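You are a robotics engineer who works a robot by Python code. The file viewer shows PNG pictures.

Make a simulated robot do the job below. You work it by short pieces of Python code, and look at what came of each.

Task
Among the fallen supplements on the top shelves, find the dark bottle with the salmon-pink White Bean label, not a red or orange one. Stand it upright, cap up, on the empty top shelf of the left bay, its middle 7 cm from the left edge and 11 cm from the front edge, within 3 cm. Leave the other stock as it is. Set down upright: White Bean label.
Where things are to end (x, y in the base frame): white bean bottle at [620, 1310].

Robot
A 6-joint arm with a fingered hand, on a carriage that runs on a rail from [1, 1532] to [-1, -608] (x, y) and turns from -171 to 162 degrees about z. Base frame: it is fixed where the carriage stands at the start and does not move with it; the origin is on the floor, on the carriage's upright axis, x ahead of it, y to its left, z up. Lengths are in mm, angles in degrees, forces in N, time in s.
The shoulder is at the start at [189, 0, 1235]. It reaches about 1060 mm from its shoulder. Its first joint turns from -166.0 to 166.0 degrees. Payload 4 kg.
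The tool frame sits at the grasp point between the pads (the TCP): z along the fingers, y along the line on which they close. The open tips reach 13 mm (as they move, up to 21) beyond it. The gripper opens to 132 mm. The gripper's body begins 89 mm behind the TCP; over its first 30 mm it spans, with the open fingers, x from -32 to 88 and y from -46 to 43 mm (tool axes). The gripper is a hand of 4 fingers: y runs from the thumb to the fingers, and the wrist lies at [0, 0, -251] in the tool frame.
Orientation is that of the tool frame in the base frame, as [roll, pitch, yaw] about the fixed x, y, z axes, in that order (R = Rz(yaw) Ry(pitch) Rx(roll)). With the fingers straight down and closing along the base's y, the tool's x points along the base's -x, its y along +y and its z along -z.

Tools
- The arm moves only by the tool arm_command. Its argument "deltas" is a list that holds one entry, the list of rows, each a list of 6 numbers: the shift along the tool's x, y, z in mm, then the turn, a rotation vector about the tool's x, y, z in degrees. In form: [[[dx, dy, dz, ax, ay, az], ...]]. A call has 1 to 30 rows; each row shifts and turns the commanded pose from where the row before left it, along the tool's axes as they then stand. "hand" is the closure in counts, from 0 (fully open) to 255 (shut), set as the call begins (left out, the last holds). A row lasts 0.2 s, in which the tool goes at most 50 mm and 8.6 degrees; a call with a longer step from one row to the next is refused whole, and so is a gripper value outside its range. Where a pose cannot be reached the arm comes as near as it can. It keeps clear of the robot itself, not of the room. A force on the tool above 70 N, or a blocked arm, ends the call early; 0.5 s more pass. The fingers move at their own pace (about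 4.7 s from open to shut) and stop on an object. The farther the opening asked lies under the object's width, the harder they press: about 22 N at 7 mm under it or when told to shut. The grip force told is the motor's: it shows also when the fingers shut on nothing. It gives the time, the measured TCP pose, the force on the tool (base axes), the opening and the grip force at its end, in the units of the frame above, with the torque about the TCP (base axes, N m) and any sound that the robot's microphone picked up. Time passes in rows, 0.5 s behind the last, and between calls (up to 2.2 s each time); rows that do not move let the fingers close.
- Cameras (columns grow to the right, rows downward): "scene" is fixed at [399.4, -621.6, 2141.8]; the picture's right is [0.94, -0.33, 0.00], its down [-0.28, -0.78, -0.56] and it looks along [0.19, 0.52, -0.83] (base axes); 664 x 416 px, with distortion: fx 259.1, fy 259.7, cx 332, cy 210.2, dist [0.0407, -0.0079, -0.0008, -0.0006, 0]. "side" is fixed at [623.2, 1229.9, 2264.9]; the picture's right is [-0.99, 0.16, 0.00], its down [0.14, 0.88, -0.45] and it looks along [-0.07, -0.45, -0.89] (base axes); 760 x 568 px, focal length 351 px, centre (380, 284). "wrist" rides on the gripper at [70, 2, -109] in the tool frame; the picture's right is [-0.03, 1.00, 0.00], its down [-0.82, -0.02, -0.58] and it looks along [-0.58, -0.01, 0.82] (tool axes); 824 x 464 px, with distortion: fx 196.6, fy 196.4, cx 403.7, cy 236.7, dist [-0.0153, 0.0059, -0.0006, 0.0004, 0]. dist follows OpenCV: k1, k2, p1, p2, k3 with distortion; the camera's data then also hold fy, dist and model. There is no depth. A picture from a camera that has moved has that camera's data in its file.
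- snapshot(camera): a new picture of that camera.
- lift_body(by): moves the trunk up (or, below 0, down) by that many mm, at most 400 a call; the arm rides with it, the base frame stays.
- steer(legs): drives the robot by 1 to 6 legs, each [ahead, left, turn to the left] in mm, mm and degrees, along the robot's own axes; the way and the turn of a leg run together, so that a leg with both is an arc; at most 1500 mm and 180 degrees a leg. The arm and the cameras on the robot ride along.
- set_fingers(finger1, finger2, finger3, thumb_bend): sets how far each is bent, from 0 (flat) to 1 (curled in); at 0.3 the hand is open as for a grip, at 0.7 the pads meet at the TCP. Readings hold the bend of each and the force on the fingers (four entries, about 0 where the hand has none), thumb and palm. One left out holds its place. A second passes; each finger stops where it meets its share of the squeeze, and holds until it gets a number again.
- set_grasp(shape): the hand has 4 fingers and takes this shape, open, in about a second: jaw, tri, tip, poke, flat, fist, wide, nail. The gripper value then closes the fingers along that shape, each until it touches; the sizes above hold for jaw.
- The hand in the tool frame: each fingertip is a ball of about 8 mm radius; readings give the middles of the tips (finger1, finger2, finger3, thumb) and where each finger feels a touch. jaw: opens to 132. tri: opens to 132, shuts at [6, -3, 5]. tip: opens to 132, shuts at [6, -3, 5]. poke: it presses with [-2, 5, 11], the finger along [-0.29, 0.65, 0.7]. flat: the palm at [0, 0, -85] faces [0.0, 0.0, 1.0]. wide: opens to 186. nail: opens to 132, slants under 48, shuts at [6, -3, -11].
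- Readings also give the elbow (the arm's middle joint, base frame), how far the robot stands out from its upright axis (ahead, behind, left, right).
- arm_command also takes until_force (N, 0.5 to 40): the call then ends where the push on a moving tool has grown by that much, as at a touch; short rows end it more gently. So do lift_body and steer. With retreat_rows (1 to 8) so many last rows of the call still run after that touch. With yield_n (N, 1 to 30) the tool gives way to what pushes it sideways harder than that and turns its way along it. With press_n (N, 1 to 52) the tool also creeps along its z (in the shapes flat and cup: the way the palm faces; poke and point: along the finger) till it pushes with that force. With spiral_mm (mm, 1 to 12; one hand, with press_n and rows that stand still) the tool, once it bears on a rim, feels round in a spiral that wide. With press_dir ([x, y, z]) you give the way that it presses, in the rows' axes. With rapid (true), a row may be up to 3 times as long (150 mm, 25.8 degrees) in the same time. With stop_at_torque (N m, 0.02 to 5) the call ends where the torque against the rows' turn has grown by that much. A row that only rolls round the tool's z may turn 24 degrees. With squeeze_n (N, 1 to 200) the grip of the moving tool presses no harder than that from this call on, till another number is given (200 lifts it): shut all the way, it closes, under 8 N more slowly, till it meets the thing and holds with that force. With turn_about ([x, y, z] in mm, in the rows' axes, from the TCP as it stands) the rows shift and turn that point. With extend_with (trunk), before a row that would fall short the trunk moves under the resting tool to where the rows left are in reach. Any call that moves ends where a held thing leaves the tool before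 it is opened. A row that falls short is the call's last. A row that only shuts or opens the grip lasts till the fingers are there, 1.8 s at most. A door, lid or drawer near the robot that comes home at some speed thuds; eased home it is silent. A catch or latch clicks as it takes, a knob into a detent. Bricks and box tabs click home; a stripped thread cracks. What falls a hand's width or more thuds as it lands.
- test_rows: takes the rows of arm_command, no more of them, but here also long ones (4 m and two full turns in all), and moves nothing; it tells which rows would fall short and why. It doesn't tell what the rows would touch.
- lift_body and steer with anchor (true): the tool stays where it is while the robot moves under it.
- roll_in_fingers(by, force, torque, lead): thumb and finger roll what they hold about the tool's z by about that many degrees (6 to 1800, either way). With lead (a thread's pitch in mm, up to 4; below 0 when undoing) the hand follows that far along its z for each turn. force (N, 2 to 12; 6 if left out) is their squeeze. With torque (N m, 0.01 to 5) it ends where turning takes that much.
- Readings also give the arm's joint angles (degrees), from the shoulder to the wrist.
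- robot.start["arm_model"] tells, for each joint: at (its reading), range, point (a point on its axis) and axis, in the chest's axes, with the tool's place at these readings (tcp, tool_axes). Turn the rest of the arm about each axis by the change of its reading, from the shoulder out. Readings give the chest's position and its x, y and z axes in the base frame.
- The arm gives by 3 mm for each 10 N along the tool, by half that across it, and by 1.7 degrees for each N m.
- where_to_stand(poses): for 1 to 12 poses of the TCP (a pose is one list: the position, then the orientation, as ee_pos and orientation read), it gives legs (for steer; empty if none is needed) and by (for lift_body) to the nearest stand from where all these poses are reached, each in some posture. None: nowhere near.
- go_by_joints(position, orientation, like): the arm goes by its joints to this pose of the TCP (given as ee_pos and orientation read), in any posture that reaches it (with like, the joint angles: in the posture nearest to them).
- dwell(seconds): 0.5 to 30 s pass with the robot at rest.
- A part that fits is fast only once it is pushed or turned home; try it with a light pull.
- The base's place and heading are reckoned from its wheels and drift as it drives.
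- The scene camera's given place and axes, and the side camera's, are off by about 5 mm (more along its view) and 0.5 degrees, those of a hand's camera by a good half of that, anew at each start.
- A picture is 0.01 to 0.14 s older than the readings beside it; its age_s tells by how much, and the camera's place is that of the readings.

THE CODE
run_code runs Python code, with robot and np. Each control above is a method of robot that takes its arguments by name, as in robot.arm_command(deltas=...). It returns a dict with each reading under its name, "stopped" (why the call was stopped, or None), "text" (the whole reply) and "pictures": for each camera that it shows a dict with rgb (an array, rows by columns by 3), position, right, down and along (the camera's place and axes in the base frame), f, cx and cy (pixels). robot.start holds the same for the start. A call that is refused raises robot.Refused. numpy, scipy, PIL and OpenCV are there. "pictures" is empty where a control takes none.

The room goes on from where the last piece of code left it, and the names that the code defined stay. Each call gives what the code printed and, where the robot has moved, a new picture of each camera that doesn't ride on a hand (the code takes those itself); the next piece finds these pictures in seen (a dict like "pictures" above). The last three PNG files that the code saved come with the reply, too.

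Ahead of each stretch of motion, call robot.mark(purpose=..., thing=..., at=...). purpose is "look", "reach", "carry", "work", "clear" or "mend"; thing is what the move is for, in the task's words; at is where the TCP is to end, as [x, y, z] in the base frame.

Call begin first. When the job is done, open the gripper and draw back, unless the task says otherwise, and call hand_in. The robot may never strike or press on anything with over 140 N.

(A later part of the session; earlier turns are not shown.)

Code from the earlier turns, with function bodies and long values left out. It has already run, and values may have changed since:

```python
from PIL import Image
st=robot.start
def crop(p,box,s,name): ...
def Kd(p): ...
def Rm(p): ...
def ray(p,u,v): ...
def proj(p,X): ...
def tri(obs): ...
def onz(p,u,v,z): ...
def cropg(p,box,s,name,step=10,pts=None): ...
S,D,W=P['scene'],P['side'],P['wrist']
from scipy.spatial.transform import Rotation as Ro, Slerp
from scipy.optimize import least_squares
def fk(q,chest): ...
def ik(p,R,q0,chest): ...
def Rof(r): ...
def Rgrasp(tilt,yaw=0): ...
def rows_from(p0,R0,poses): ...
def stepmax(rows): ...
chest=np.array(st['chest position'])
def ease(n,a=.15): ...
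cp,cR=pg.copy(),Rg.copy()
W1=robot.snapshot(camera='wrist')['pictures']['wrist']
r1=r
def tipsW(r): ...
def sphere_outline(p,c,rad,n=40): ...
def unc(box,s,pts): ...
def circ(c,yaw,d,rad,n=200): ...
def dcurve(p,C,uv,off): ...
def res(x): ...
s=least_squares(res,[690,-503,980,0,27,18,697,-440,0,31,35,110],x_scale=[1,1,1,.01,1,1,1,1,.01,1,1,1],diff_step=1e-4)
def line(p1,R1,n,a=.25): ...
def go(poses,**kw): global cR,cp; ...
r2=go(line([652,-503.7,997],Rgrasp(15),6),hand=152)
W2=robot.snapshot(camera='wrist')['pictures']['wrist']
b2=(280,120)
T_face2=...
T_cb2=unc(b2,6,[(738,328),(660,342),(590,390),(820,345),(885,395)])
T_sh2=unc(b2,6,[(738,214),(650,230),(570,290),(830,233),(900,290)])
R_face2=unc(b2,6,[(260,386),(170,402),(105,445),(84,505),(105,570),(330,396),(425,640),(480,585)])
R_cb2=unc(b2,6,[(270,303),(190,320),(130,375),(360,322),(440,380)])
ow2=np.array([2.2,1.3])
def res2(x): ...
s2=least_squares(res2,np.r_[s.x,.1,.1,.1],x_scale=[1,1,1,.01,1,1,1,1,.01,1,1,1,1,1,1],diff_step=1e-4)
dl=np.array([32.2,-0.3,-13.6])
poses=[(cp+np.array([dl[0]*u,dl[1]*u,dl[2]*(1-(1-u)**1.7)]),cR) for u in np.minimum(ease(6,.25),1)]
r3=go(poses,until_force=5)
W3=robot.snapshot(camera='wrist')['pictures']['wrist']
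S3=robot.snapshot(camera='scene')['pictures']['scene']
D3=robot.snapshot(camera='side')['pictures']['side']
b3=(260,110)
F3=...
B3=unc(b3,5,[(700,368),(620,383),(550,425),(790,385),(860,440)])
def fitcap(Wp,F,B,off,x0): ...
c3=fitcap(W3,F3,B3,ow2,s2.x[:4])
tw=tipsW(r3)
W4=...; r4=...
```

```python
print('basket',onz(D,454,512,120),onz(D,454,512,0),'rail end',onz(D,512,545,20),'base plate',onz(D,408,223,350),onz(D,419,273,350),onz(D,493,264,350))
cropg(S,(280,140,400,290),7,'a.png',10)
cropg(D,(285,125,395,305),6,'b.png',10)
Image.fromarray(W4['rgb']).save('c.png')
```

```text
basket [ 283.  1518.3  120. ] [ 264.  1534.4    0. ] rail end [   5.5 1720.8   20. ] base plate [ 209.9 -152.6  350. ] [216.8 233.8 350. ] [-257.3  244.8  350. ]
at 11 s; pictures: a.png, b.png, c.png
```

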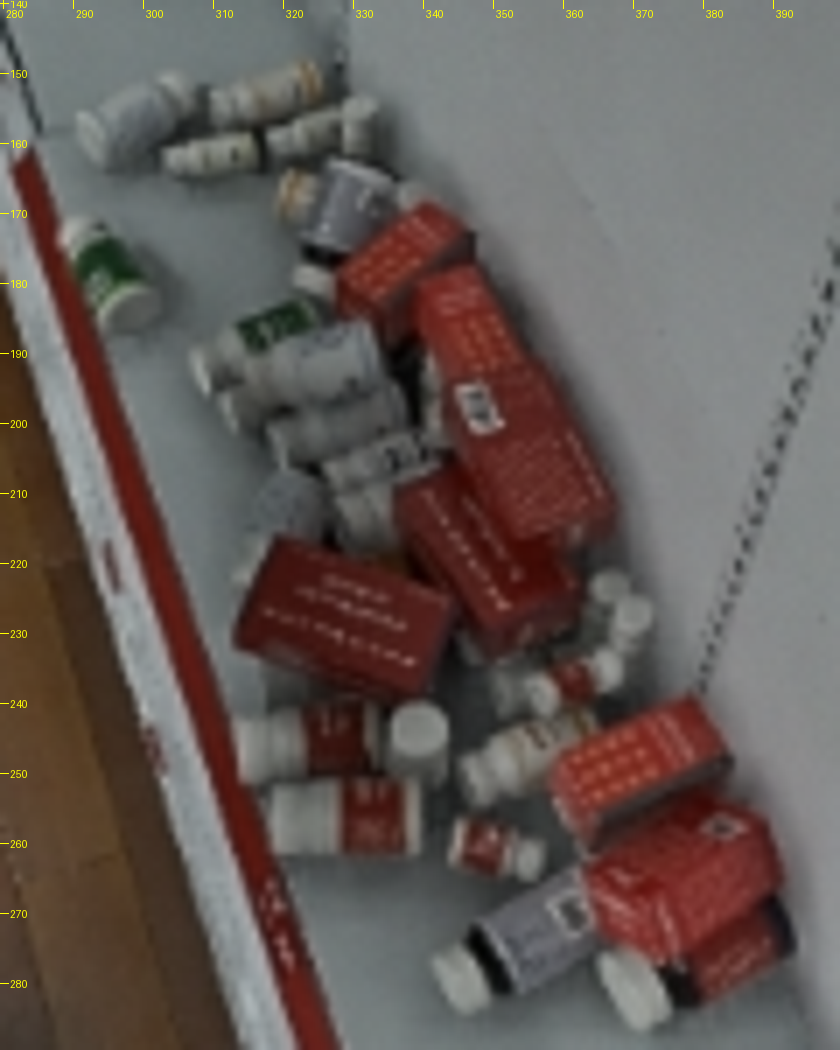

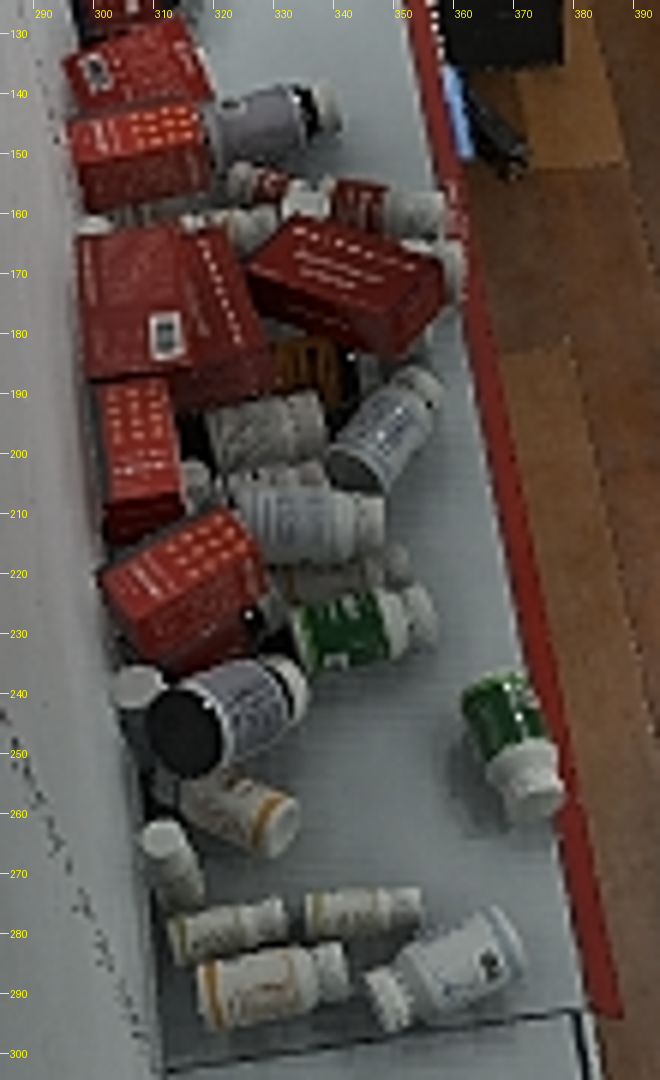

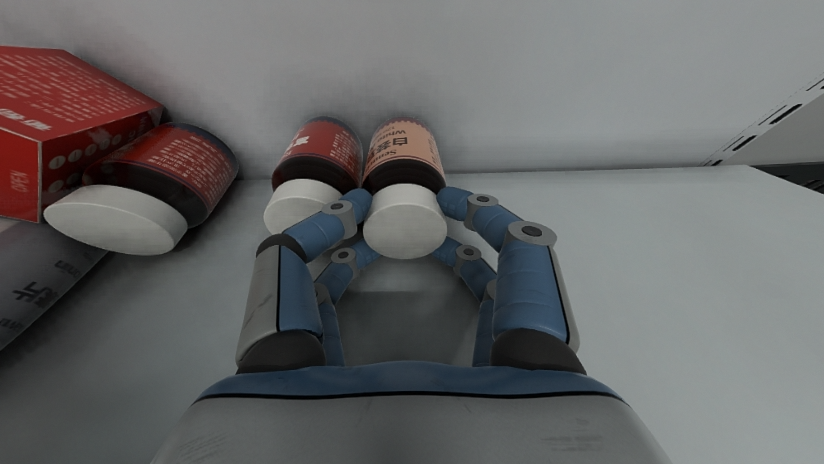

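```python
print('pile',tri([(S,347.5,198-2.3),(D,312+1.5,180)]),tri([(S,319,216.5-2.3),(D,347.5+1.5,178)]),tri([(S,341,169-2.3),(D,307+1.5,231)]))
Rgr=cR.copy();pgr=cp.copy()
ax_t=Rof(r4).T@np.array([np.cos(.025),np.sin(.025),0])   # cap -> base, tool axes
face_t=Rof(r4).T@(np.array([680.2,-503.4,981.3])-r4['ee_pos']);print(ax_t,face_t)
robot.mark(purpose="carry",thing="white bean bottle",at=[655,-514,1055])
us=np.minimum(ease(7,.4),1)
poses=[(pgr+np.array([-30*(1-(1-u)**1.5),-10*(1-(1-u)**3),72*u]),Ro.from_euler('y',10*u*u,degrees=True).as_matrix()@Rgr) for u in us]
r5=go(poses)
W5=robot.snapshot(camera='wrist')['pictures']['wrist']
S5=robot.snapshot(camera='scene')['pictures']['scene']
cropg(W5,(260,110,520,300),5,'a.png',10)
cropg(S5,(350,290,420,360),12,'b.png',5)
```

```text
pile (array([ 735.8,   93.5, 1098. ]), [0.1, 0.1]) (array([ 576.3,   64.1, 1053.2]), [2.7, 2.7]) (array([ 786.1,  327.8, 1053.1]), [4.2, 4.2])
[ 0.26 -0.02  0.97] [-2.54 -0.5  -4.08]
step (np.float64(18.8), np.float64(3.07))
None
t: 13.2
ee_pos: [653.6, -512.5, 1054.6]
orientation: [-179.6, -65.0, -0.3]
contact_force: [0.1, 0.1, -1.1]
wrist_torque: [0.0, 0.09, 0.04]
finger_gap: 37.9
finger_force: 22.1
shape: jaw
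bend: [0.59, 0.6, 0.6, 0.58]
finger forces: [21.1, 19.7, 18.1, 0.0, 22.4, 0.0]
fingertips: [[18.6, 27.4, 5.6], [-18.2, 24.5, 4.8], [-17.8, -25.1, 4.2], [18.7, -26.8, 4.5]]
touch: [[16.2, 23.3, 4.7], [-16.7, 21.1, 3.4], [-14.7, -22.6, 3.7], [17.1, -22.4, 5.5]]
joint angles: [65.1, 50.4, 0.0, 101.4, 99.5, 56.3, -59.0]
elbow: [337.9, -320.2, 1473.4]
joints allow a turn about the tool's z of: [230.0, -110.0]
trunk travel left (down, up): [-549.0, 79.0]
robot x, y, heading: [-4.1, 0.2, 0.1]
stands out: [680.0, 300.0, 1762.0, 838.0]
chest position: [189.4, 0.9, 1235.3]
chest axes: [[1.0, 0.0, -0.0001], [0.0, 1.0, 0.0], [0.0001, 0.0, 1.0]]
at 13 s; pictures: scene, side, a.png, b.png
```

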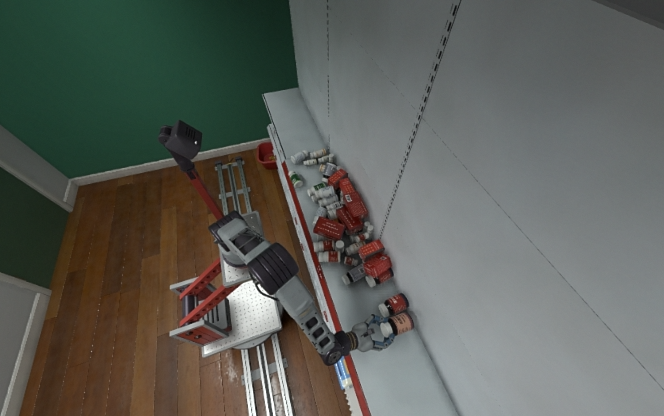

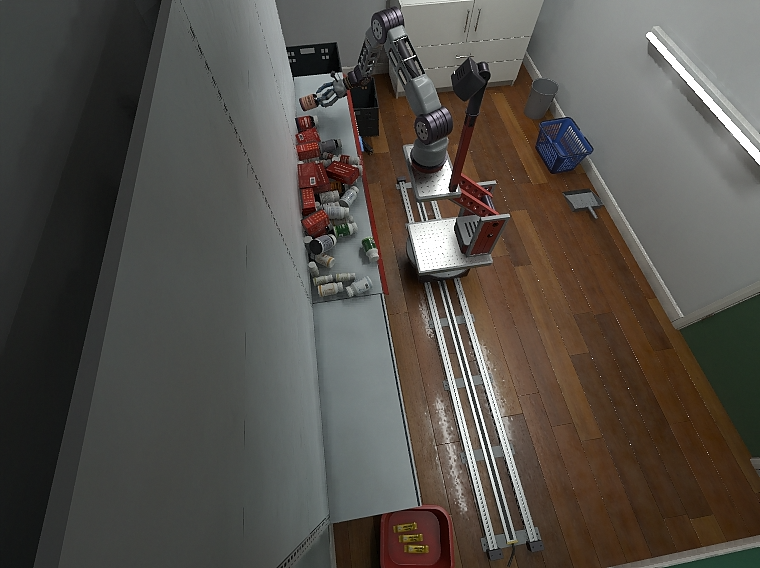

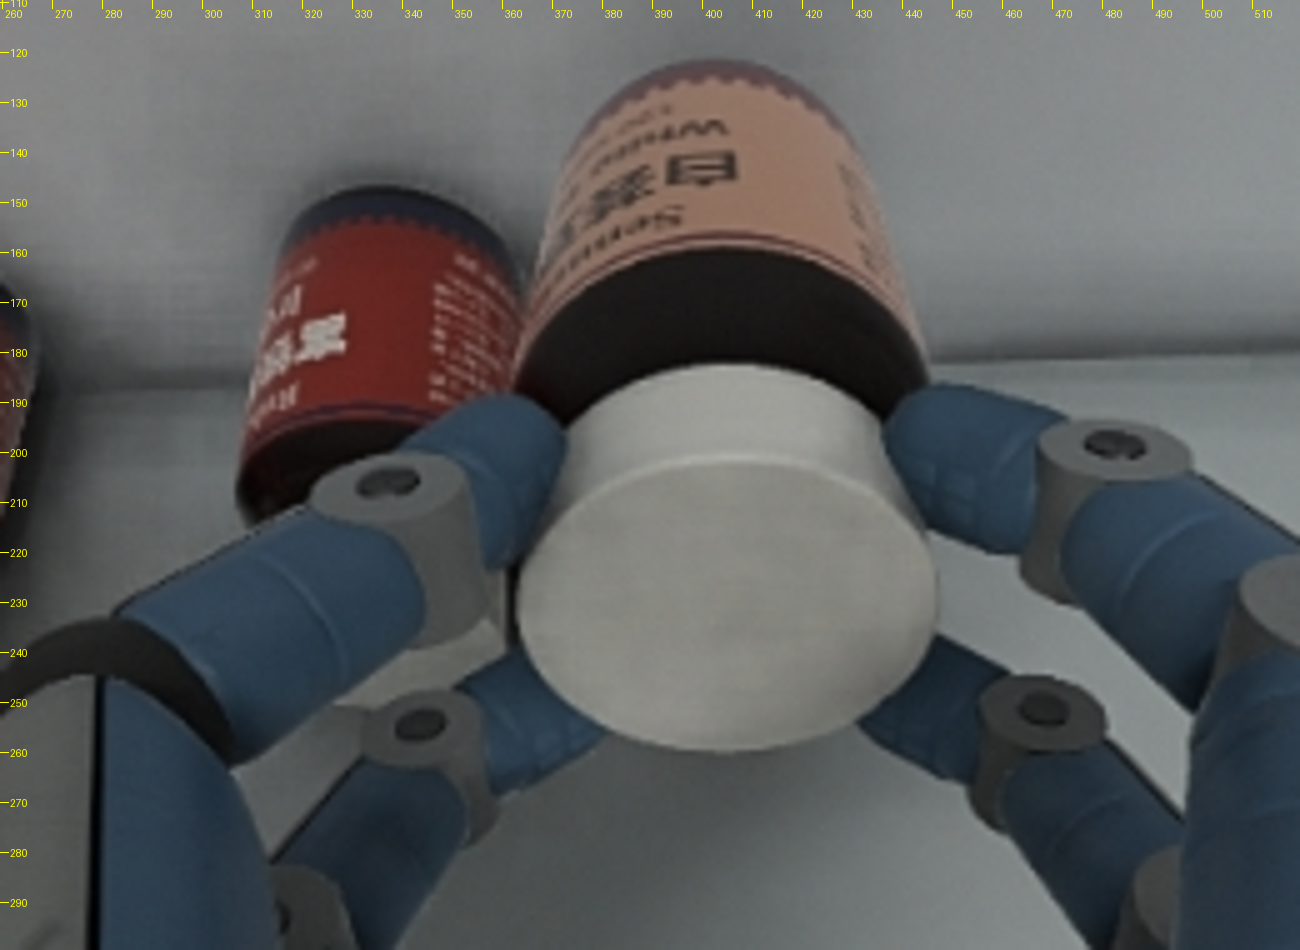

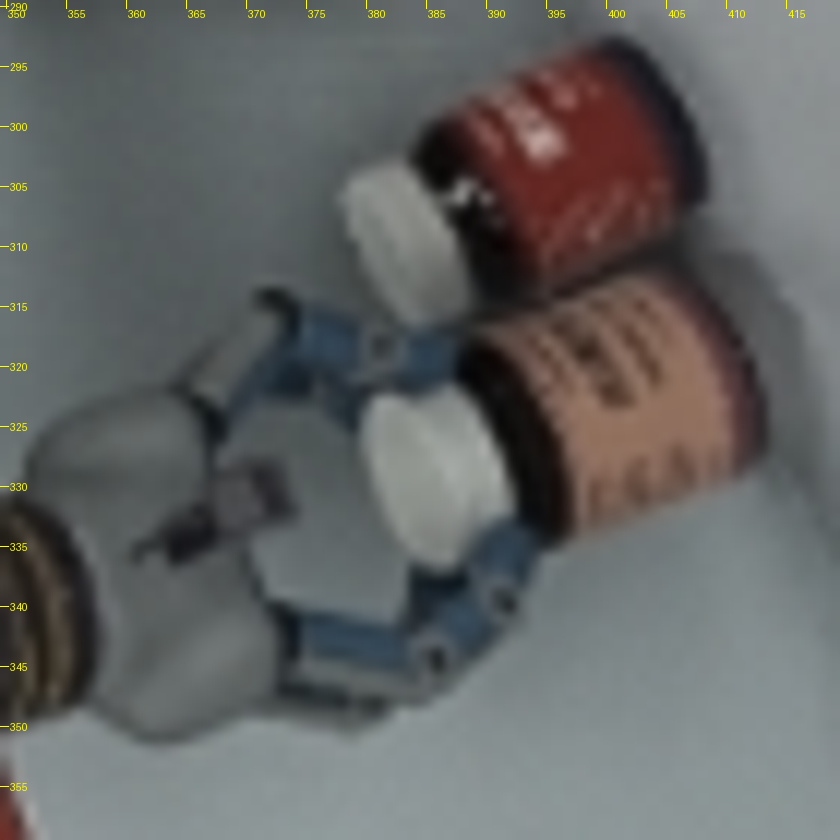

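```python
def Rplace(ax,head):
    ax=ax/np.linalg.norm(ax)
    h=np.radians(head);x=np.array([np.cos(h),np.sin(h),0]);z=np.array([0,0,-1.])
    Rb=np.c_[x,np.cross(z,x),z]
    xt=np.array([1.,0,0]);xt-=ax*(xt@ax);xt/=np.linalg.norm(xt)
    return Rb@np.c_[xt,np.cross(ax,xt),ax].T
ax_t=np.array([np.sin(np.radians(11.5)),-.025,np.cos(np.radians(11.5))])
pc=np.array([618,100,1255.]);Rc=Rplace(ax_t,160)
qa,_=ik(cp,cR,r5['joint angles'],chest);qb,e=ik(pc,Rc,[-10,10,0,110,0,50,-60],chest);print(qa,qb,e)
poses=[];q=qa
for u in np.minimum(ease(28,.18),1):
    _,R,_=fk(qa+(qb-qa)*u,chest)
    p=cp+(pc-cp)*np.array([1-(1-u)**3,u**1.6,1-(1-u)**2.6])
    q,e=ik(p,R,q,chest);poses.append((p,R));pts=fk(q,chest)[2]
    print(p.round(),'base',(p+R@(face_t+ax_t*120)).round(),'cam',(p+R@[88,0,-109]).round(),'wr',pts[5].round(),q.round())
rows=rows_from(cp,cR,poses);print(stepmax(rows));print(robot.test_rows(deltas=[rows])['text'])
```

```text
[ 65.29  50.6    0.   101.05  99.17  56.5  -58.86] [-16.18   1.48   0.   119.11  -7.34  49.46 -49.67] 9.350742402602918e-12
[ 654. -514. 1058.] base [ 766. -509. 1029.] cam [ 593. -514. 1184.] wr [ 426. -516. 1164.] [ 65.  50.   0. 101.  98.  57. -58.]
[ 652. -513. 1064.] base [ 764. -504. 1034.] cam [ 592. -514. 1191.] wr [ 426. -523. 1173.] [ 66.  50.   0. 100.  95.  57. -57.]
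[ 650. -511. 1075.] base [ 760. -495. 1043.] cam [ 592. -514. 1202.] wr [ 426. -533. 1187.] [ 66.  49.   0.  98.  90.  58. -55.]
[ 647. -505. 1089.] base [ 755. -482. 1055.] cam [ 592. -510. 1218.] wr [ 429. -544. 1207.] [ 66.  48.   0.  96.  83.  60. -52.]
[ 644. -497. 1107.] base [ 747. -462. 1069.] cam [ 592. -503. 1237.] wr [ 434. -555. 1231.] [ 66.  47.   0.  94.  76.  63. -50.]
[ 640. -484. 1125.] base [ 738. -439. 1082.] cam [ 593. -491. 1257.] wr [ 442. -563. 1258.] [ 66.  45.   0.  91.  68.  66. -48.]
[ 637. -469. 1141.] base [ 727. -414. 1094.] cam [ 594. -475. 1275.] wr [ 453. -565. 1283.] [ 65.  44.   0.  89.  62.  69. -48.]
[ 634. -452. 1157.] base [ 716. -389. 1105.] cam [ 595. -457. 1291.] wr [ 466. -562. 1308.] [ 64.  42.   0.  88.  57.  72. -49.]
[ 631. -433. 1171.] base [ 704. -364. 1114.] cam [ 596. -435. 1306.] wr [ 481. -554. 1331.] [ 62.  41.   0.  87.  52.  74. -50.]
[ 629. -412. 1183.] base [ 692. -338. 1121.] cam [ 596. -411. 1320.] wr [ 496. -541. 1353.] [ 60.  39.   0.  88.  47.  76. -52.]
[ 627. -389. 1195.] base [ 680. -312. 1127.] cam [ 596. -385. 1331.] wr [ 512. -523. 1374.] [ 58.  36.   0.  88.  43.  77. -54.]
[ 625. -365. 1205.] base [ 669. -286. 1133.] cam [ 595. -356. 1342.] wr [ 529. -500. 1393.] [ 56.  34.   0.  89.  39.  77. -56.]
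[ 624. -339. 1214.] base [ 658. -260. 1136.] cam [ 594. -325. 1350.] wr [ 544. -473. 1411.] [ 53.  31.   0.  91.  36.  77. -59.]
[ 623. -311. 1222.] base [ 647. -234. 1139.] cam [ 591. -293. 1357.] wr [ 559. -441. 1428.] [ 50.  28.   0.  94.  33.  77. -61.]
[ 621. -282. 1229.] base [ 637. -209. 1142.] cam [ 588. -259. 1363.] wr [ 572. -405. 1443.] [ 47.  25.   0.  96.  30.  75. -64.]
[ 621. -252. 1235.] base [ 629. -183. 1143.] cam [ 584. -223. 1367.] wr [ 583. -365. 1456.] [ 43.  22.   0.  99.  27.  74. -65.]
[ 620. -220. 1240.] base [ 622. -157. 1144.] cam [ 579. -187. 1370.] wr [ 593. -322. 1468.] [ 39.  18.   0. 102.  24.  72. -67.]
[ 619. -187. 1244.] base [ 616. -130. 1144.] cam [ 573. -150. 1371.] wr [ 599. -276. 1478.] [ 34.  15.   0. 105.  21.  69. -68.]
[ 619. -153. 1248.] base [ 611. -103. 1143.] cam [ 566. -113. 1371.] wr [ 604. -228. 1487.] [ 29.  12.   0. 108.  18.  66. -68.]
[ 618. -117. 1250.] base [ 609.  -75. 1143.] cam [ 559.  -75. 1370.] wr [ 605. -177. 1494.] [ 23.   9.   0. 111.  16.  64. -68.]
[ 618.  -80. 1252.] base [ 607.  -47. 1142.] cam [ 551.  -37. 1367.] wr [ 604. -126. 1499.] [ 17.   7.   0. 113.  13.  61. -67.]
[ 618.  -42. 1254.] base [ 608.  -17. 1141.] cam [ 543.    2. 1364.] wr [ 601.  -73. 1502.] [ 10.   4.   0. 116.   9.  58. -64.]
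[ 618.   -3. 1254.] base [ 609.   14. 1140.] cam [ 535.   40. 1359.] wr [ 594.  -20. 1504.] [  3.   3.   0. 117.   5.  55. -61.]
[ 618.   34. 1255.] base [ 612.   44. 1140.] cam [ 528.   74. 1354.] wr [ 587.   28. 1504.] [ -4.   2.   0. 118.   1.  53. -58.]
[ 618.   62. 1255.] base [ 615.   67. 1140.] cam [ 523.  100. 1350.] wr [ 579.   64. 1503.] [ -9.   1.   0. 119.  -2.  51. -54.]
[ 618.   83. 1255.] base [ 617.   85. 1139.] cam [ 519.  119. 1347.] wr [ 574.   90. 1502.] [-13.   1.   0. 119.  -5.  50. -52.]
[ 618.   96. 1255.] base [ 619.   95. 1139.] cam [ 516.  131. 1345.] wr [ 570.  106. 1501.] [-15.   1.   0. 119.  -7.  50. -50.]
[ 618.  100. 1255.] base [ 619.   99. 1139.] cam [ 516.  134. 1344.] wr [ 569.  111. 1501.] [-16.   1.   0. 119.  -7.  49. -50.]
(np.float64(39.4), np.float64(7.65))
every row is in reach
fingertips at the last pose, as now bent (base frame): [[613.0, 131.0, 1247.0], [645.0, 117.0, 1254.0], [628.0, 70.0, 1254.0], [594.0, 81.0, 1245.0]]
at 13 s; pictures: scene, side
```

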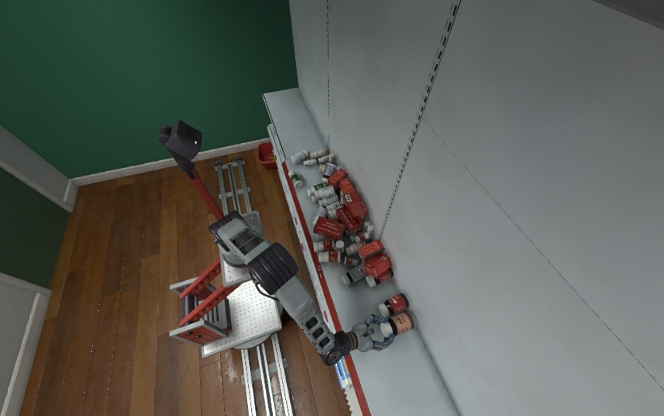

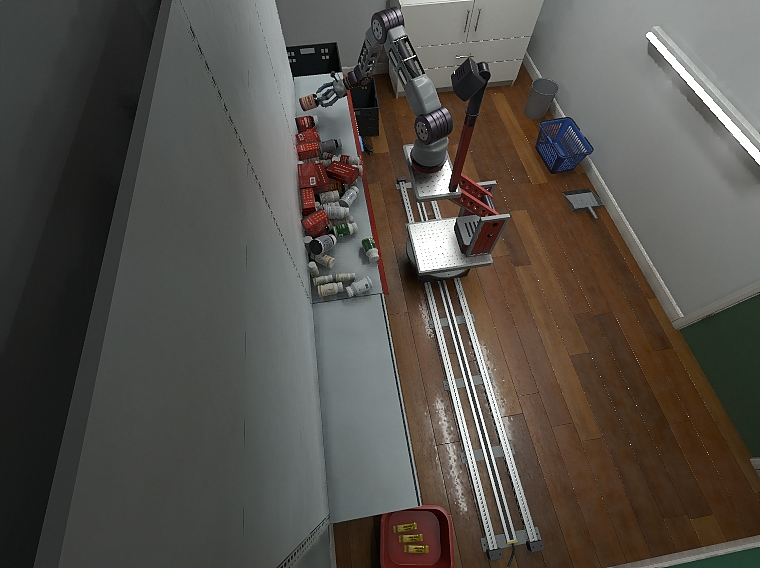

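```python
poses=[];q=qa
for u in np.minimum(ease(28,.18),1):
    _,R,_=fk(qa+(qb-qa)*u,chest)
    p=cp+(pc-cp)*np.array([1-(1-u)**4,u**1.9,1-(1-u)**3.8])
    poses.append((p,R))
print([tuple((p+R@(face_t+ax_t*120)).round().tolist()) for p,R in poses[4:14]])
rows=rows_from(cp,cR,poses);t=robot.test_rows(deltas=[rows])['text'];print(stepmax(rows),t)
assert 'every row is in reach' in t
robot.mark(purpose="carry",thing="white bean bottle",at=[618,100,1255])
r6=go(poses)
W6=robot.snapshot(camera='wrist')['pictures']['wrist']
S6=robot.snapshot(camera='scene')['pictures']['scene'];D6=robot.snapshot(camera='side')['pictures']['side']
cropg(W6,(260,110,520,300),5,'a.png',10)
cropg(S6,(270,110,400,240),7,'b.png',10)
cropg(D6,(290,80,400,200),7,'c.png',10)
```

```text
[(744.0, -471.0, 1088.0), (734.0, -452.0, 1106.0), (723.0, -432.0, 1120.0), (712.0, -411.0, 1132.0), (700.0, -389.0, 1141.0), (689.0, -367.0, 1148.0), (677.0, -344.0, 1153.0), (666.0, -321.0, 1156.0), (655.0, -297.0, 1158.0), (645.0, -273.0, 1158.0)]
(np.float64(44.8), np.float64(7.65)) every row is in reach
fingertips at the last pose, as now bent (base frame): [[613.0, 132.0, 1247.0], [645.0, 117.0, 1254.0], [628.0, 71.0, 1254.0], [594.0, 81.0, 1245.0]]
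step (np.float64(44.8), np.float64(7.65))
None
t: 19.3
ee_pos: [618.2, 100.7, 1255.4]
orientation: [178.4, 11.6, 159.7]
contact_force: [0.4, 0.0, -1.6]
wrist_torque: [0.0, -0.01, 0.05]
finger_gap: 38.2
finger_force: 22.0
shape: jaw
bend: [0.59, 0.6, 0.6, 0.58]
finger forces: [22.0, 20.8, 17.6, 0.0, 24.7, 0.0]
fingertips: [[18.6, 27.4, 5.6], [-18.2, 24.5, 4.8], [-17.8, -25.1, 4.2], [18.7, -26.8, 4.5]]
touch: [[17.4, 22.3, 5.5], [-16.0, 21.1, 4.9], [-14.5, -22.3, 4.4], [16.9, -23.4, 5.3]]
joint angles: [-16.4, 1.6, 0.0, 118.9, -7.4, 49.4, -49.2]
elbow: [241.9, 16.3, 1657.8]
joints allow a turn about the tool's z of: [220.0, -120.0]
trunk travel left (down, up): [-549.0, 79.0]
robot x, y, heading: [-4.1, 0.2, 0.1]
stands out: [660.0, 300.0, 1762.0, 838.0]
chest position: [189.4, 0.9, 1235.3]
chest axes: [[1.0, 0.0, 0.0], [0.0, 1.0, 0.0], [0.0, 0.0, 1.0]]
at 19 s; pictures: scene, side, a.png, b.png, c.png
```

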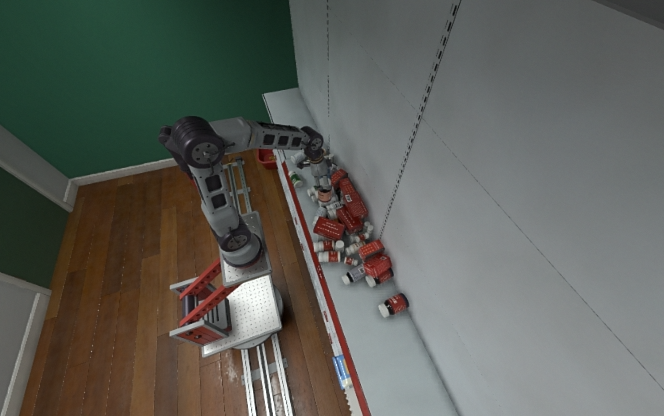

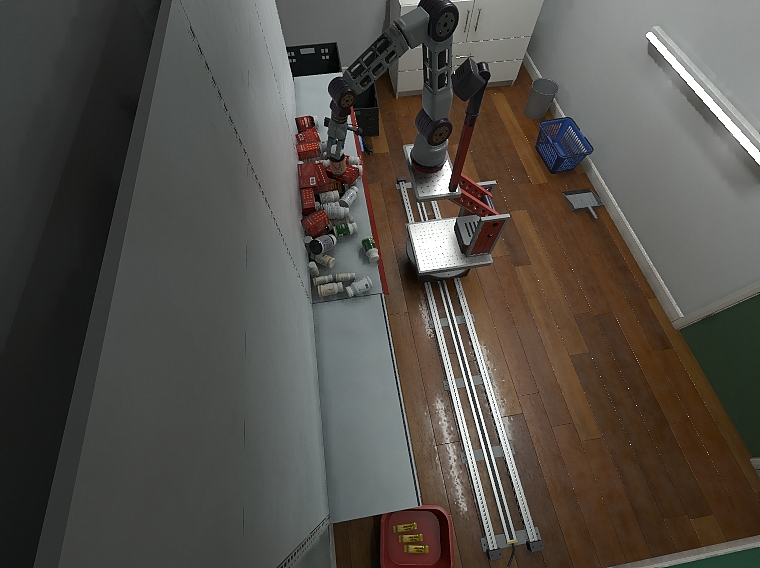

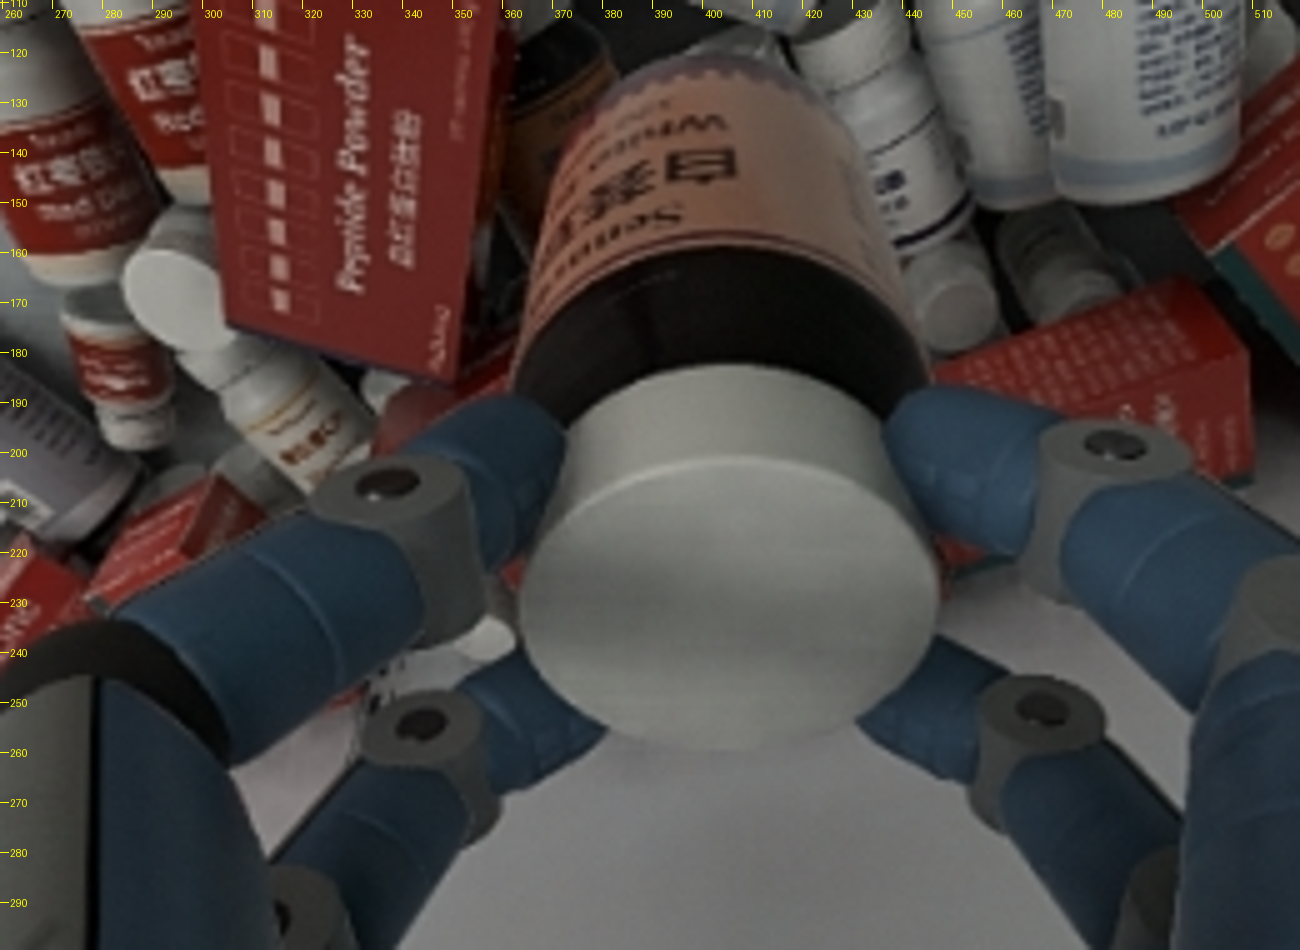

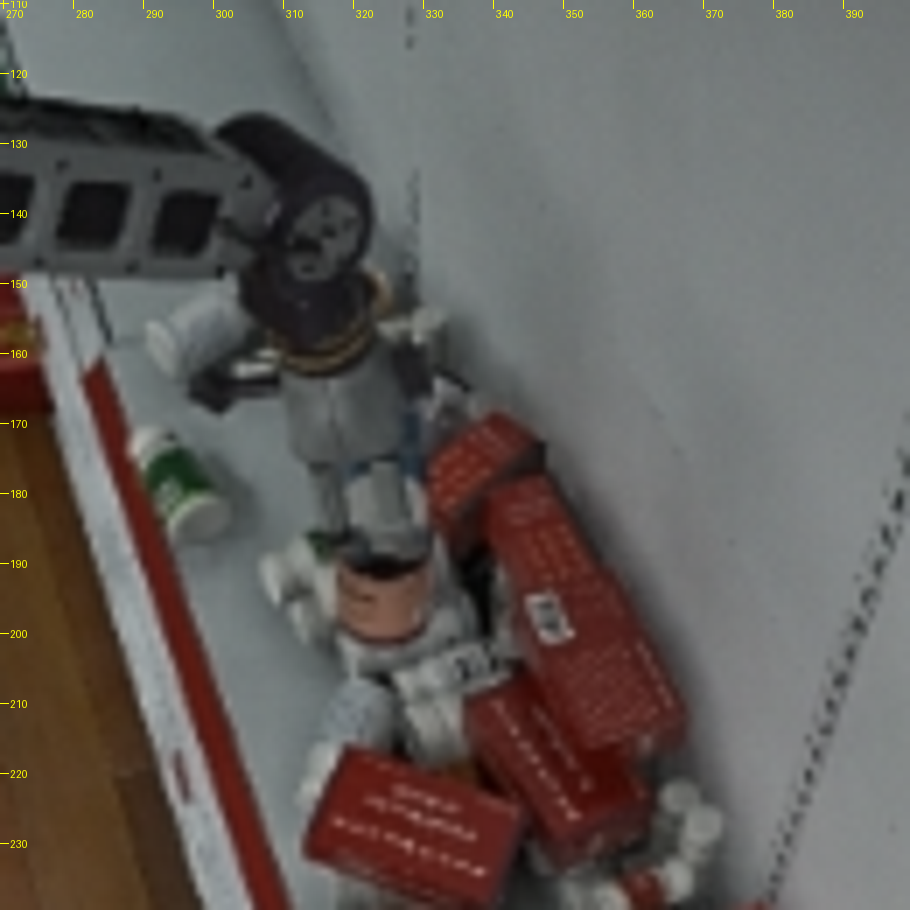

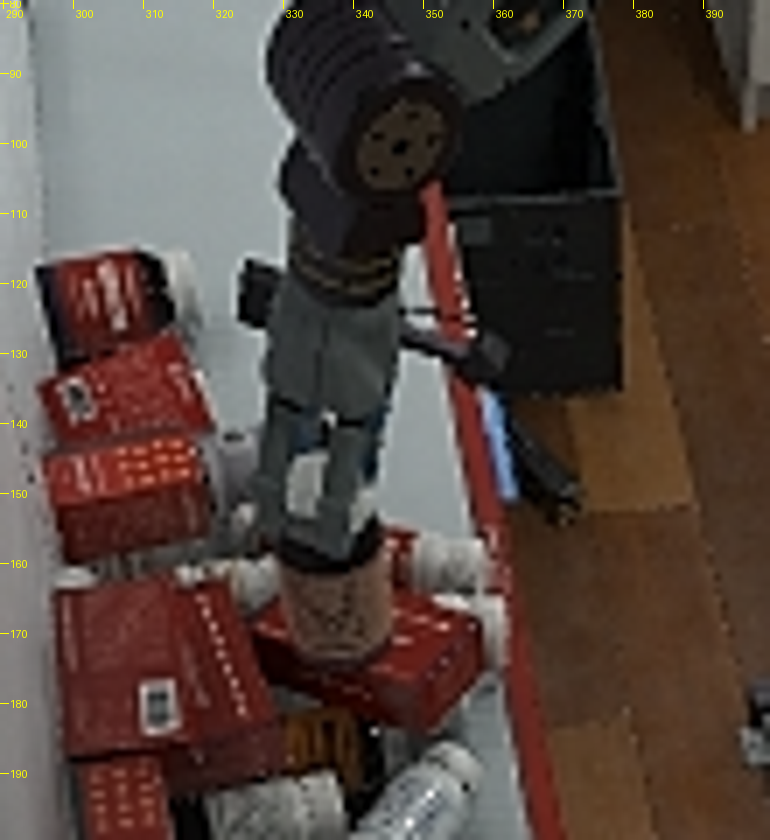

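```python
robot.mark(purpose="carry",thing="white bean bottle",at=[619,1310,1255])
r7=robot.steer(legs=[[0,1210,0]]);print(r7['stopped']);print(r7['text'])
W7=robot.snapshot(camera='wrist')['pictures']['wrist']
S7=robot.snapshot(camera='scene')['pictures']['scene'];D7=robot.snapshot(camera='side')['pictures']['side']
cropg(W7,(0,0,824,464),2,'a.png',20)
cropg(S7,(230,20,330,130),8,'b.png',10)
cropg(D7,(300,420,460,568),6,'c.png',10)
```

```text
None
t: 26.1
ee_pos: [620.6, 1310.4, 1255.3]
orientation: [178.4, 11.5, 159.3]
contact_force: [0.3, 0.6, -1.7]
wrist_torque: [-0.01, 0.0, 0.0]
finger_gap: 38.4
finger_force: 21.3
shape: jaw
bend: [0.59, 0.6, 0.6, 0.58]
finger forces: [22.1, 20.6, 17.7, 0.0, 24.8, 0.0]
fingertips: [[18.6, 27.4, 5.6], [-18.2, 24.5, 4.8], [-17.8, -25.1, 4.2], [18.7, -26.8, 4.5]]
touch: [[17.2, 23.3, 5.4], [-16.4, 21.0, 4.3], [-15.5, -22.0, 4.2], [16.6, -23.0, 4.9]]
joint angles: [-16.3, 1.6, 0.0, 119.0, -7.3, 49.3, -49.2]
elbow: [239.9, 1226.6, 1659.3]
trunk travel left (down, up): [-549.0, 79.0]
robot x, y, heading: [0.4, 1214.5, -0.3]
stands out: [660.0, 300.0, 549.0, 2052.0]
chest position: [189.6, 1210.9, 1235.1]
chest axes: [[1.0, -0.0059, 0.0], [0.0059, 1.0, 0.0], [0.0, 0.0, 1.0]]
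at 26 s; pictures: scene, side, a.png, b.png, c.png
```

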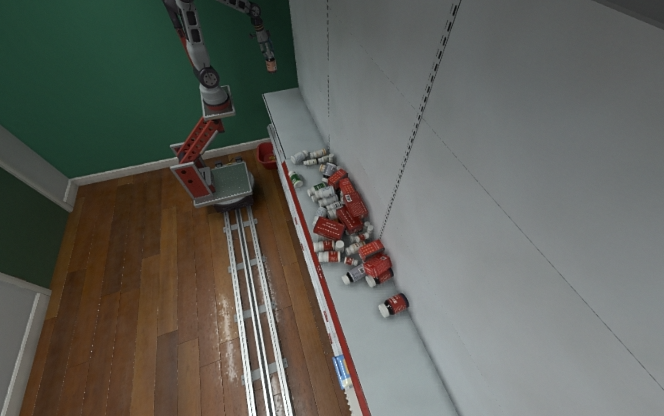

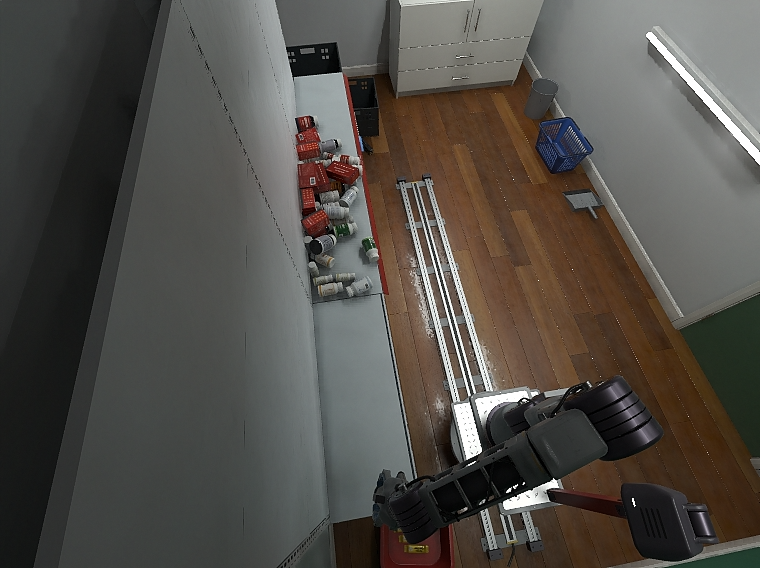

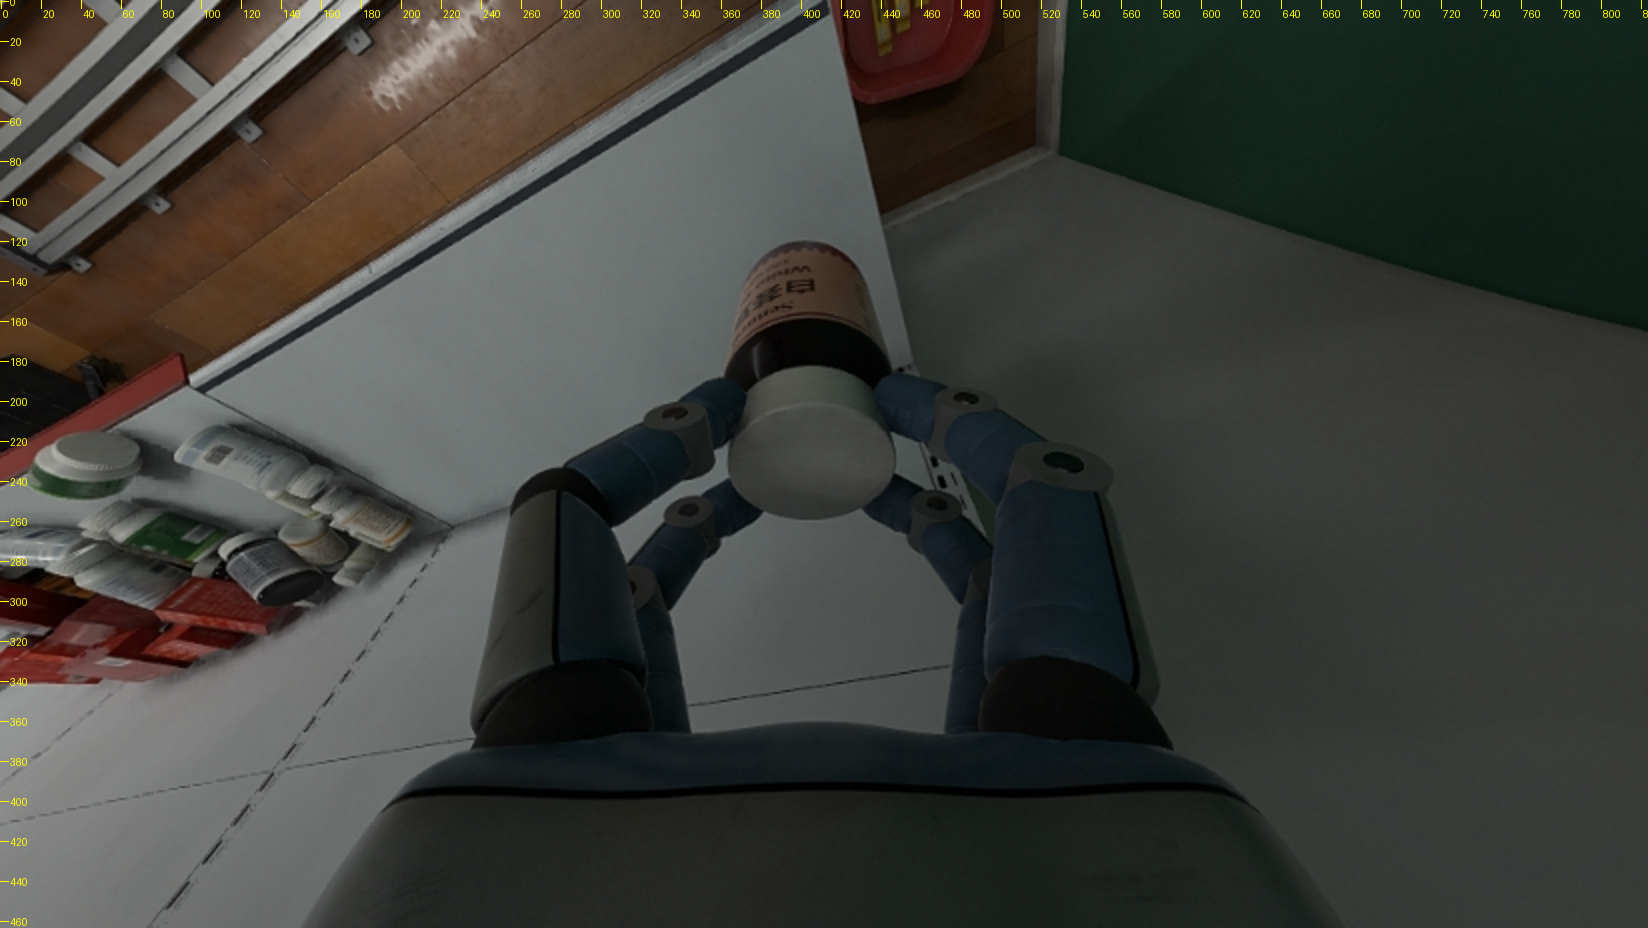

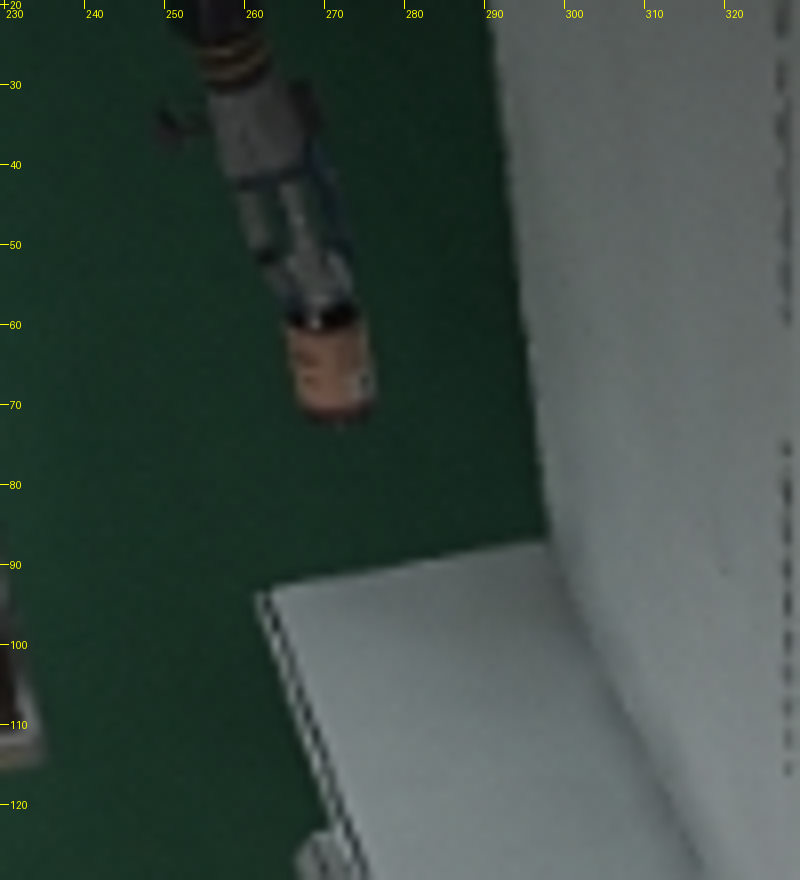

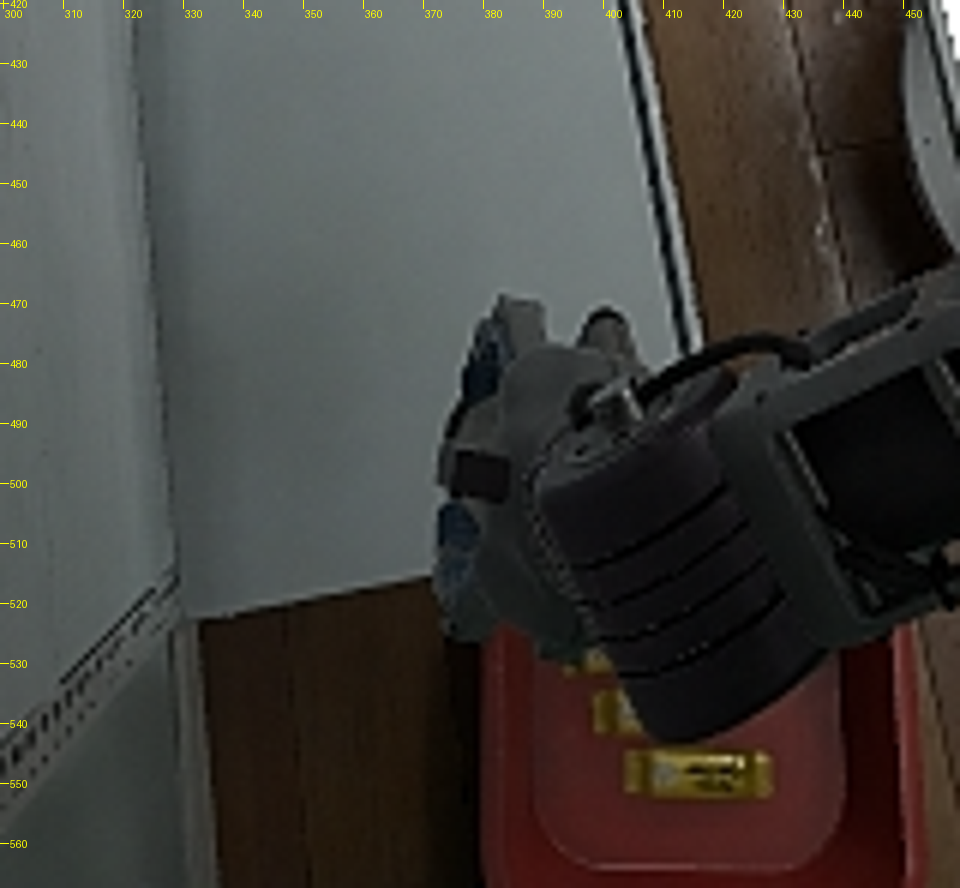

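```python
for z in (940,950):
    for n,(x,y) in dict(left1=(832,20),left2=(860,130),left3=(884,228),front_in=(828,24),front_in2=(500,218),front_out=(760,22),front_out2=(480,190),seamF=(205,393),seamB=(450,527),backL=(905,368)).items():
        u,v=unc((0,0),2,[(x,y)])[0]-[1.5,1];print(z,n,onz(W7,u,v,z))
cropg(W7,(350,110,460,270),7,'a.png',10)
cropg(W4,(350,110,460,270),7,'b.png',10)
```

```text
940 left1 [ 528.3 1371.8  940. ]
940 left2 [ 589.7 1373.4  940. ]
940 left3 [ 663.1 1374.3  940. ]
940 front_in [ 529.  1368.7  940. ]
940 front_in2 [ 526.8 1063.7  940. ]
940 front_out [ 511. 1326.  940.]
940 front_out2 [ 506.2 1066.5  940. ]
940 seamF [526.2 594.6 940. ]
940 seamB [813.5 586.2 940. ]
940 backL [ 814.6 1361.5  940. ]
950 left1 [ 528.5 1371.   950. ]
950 left2 [ 588.4 1372.5  950. ]
950 left3 [ 660.  1373.4  950. ]
950 front_in [ 529.2 1368.   950. ]
950 front_in2 [ 527.  1070.4  950. ]
950 front_out [ 511.7 1326.4  950. ]
950 front_out2 [ 506.9 1073.2  950. ]
950 seamF [526.4 612.9 950. ]
950 seamB [806.7 604.7 950. ]
950 backL [ 807.7 1361.   950. ]
at 26 s; pictures: a.png, b.png
```

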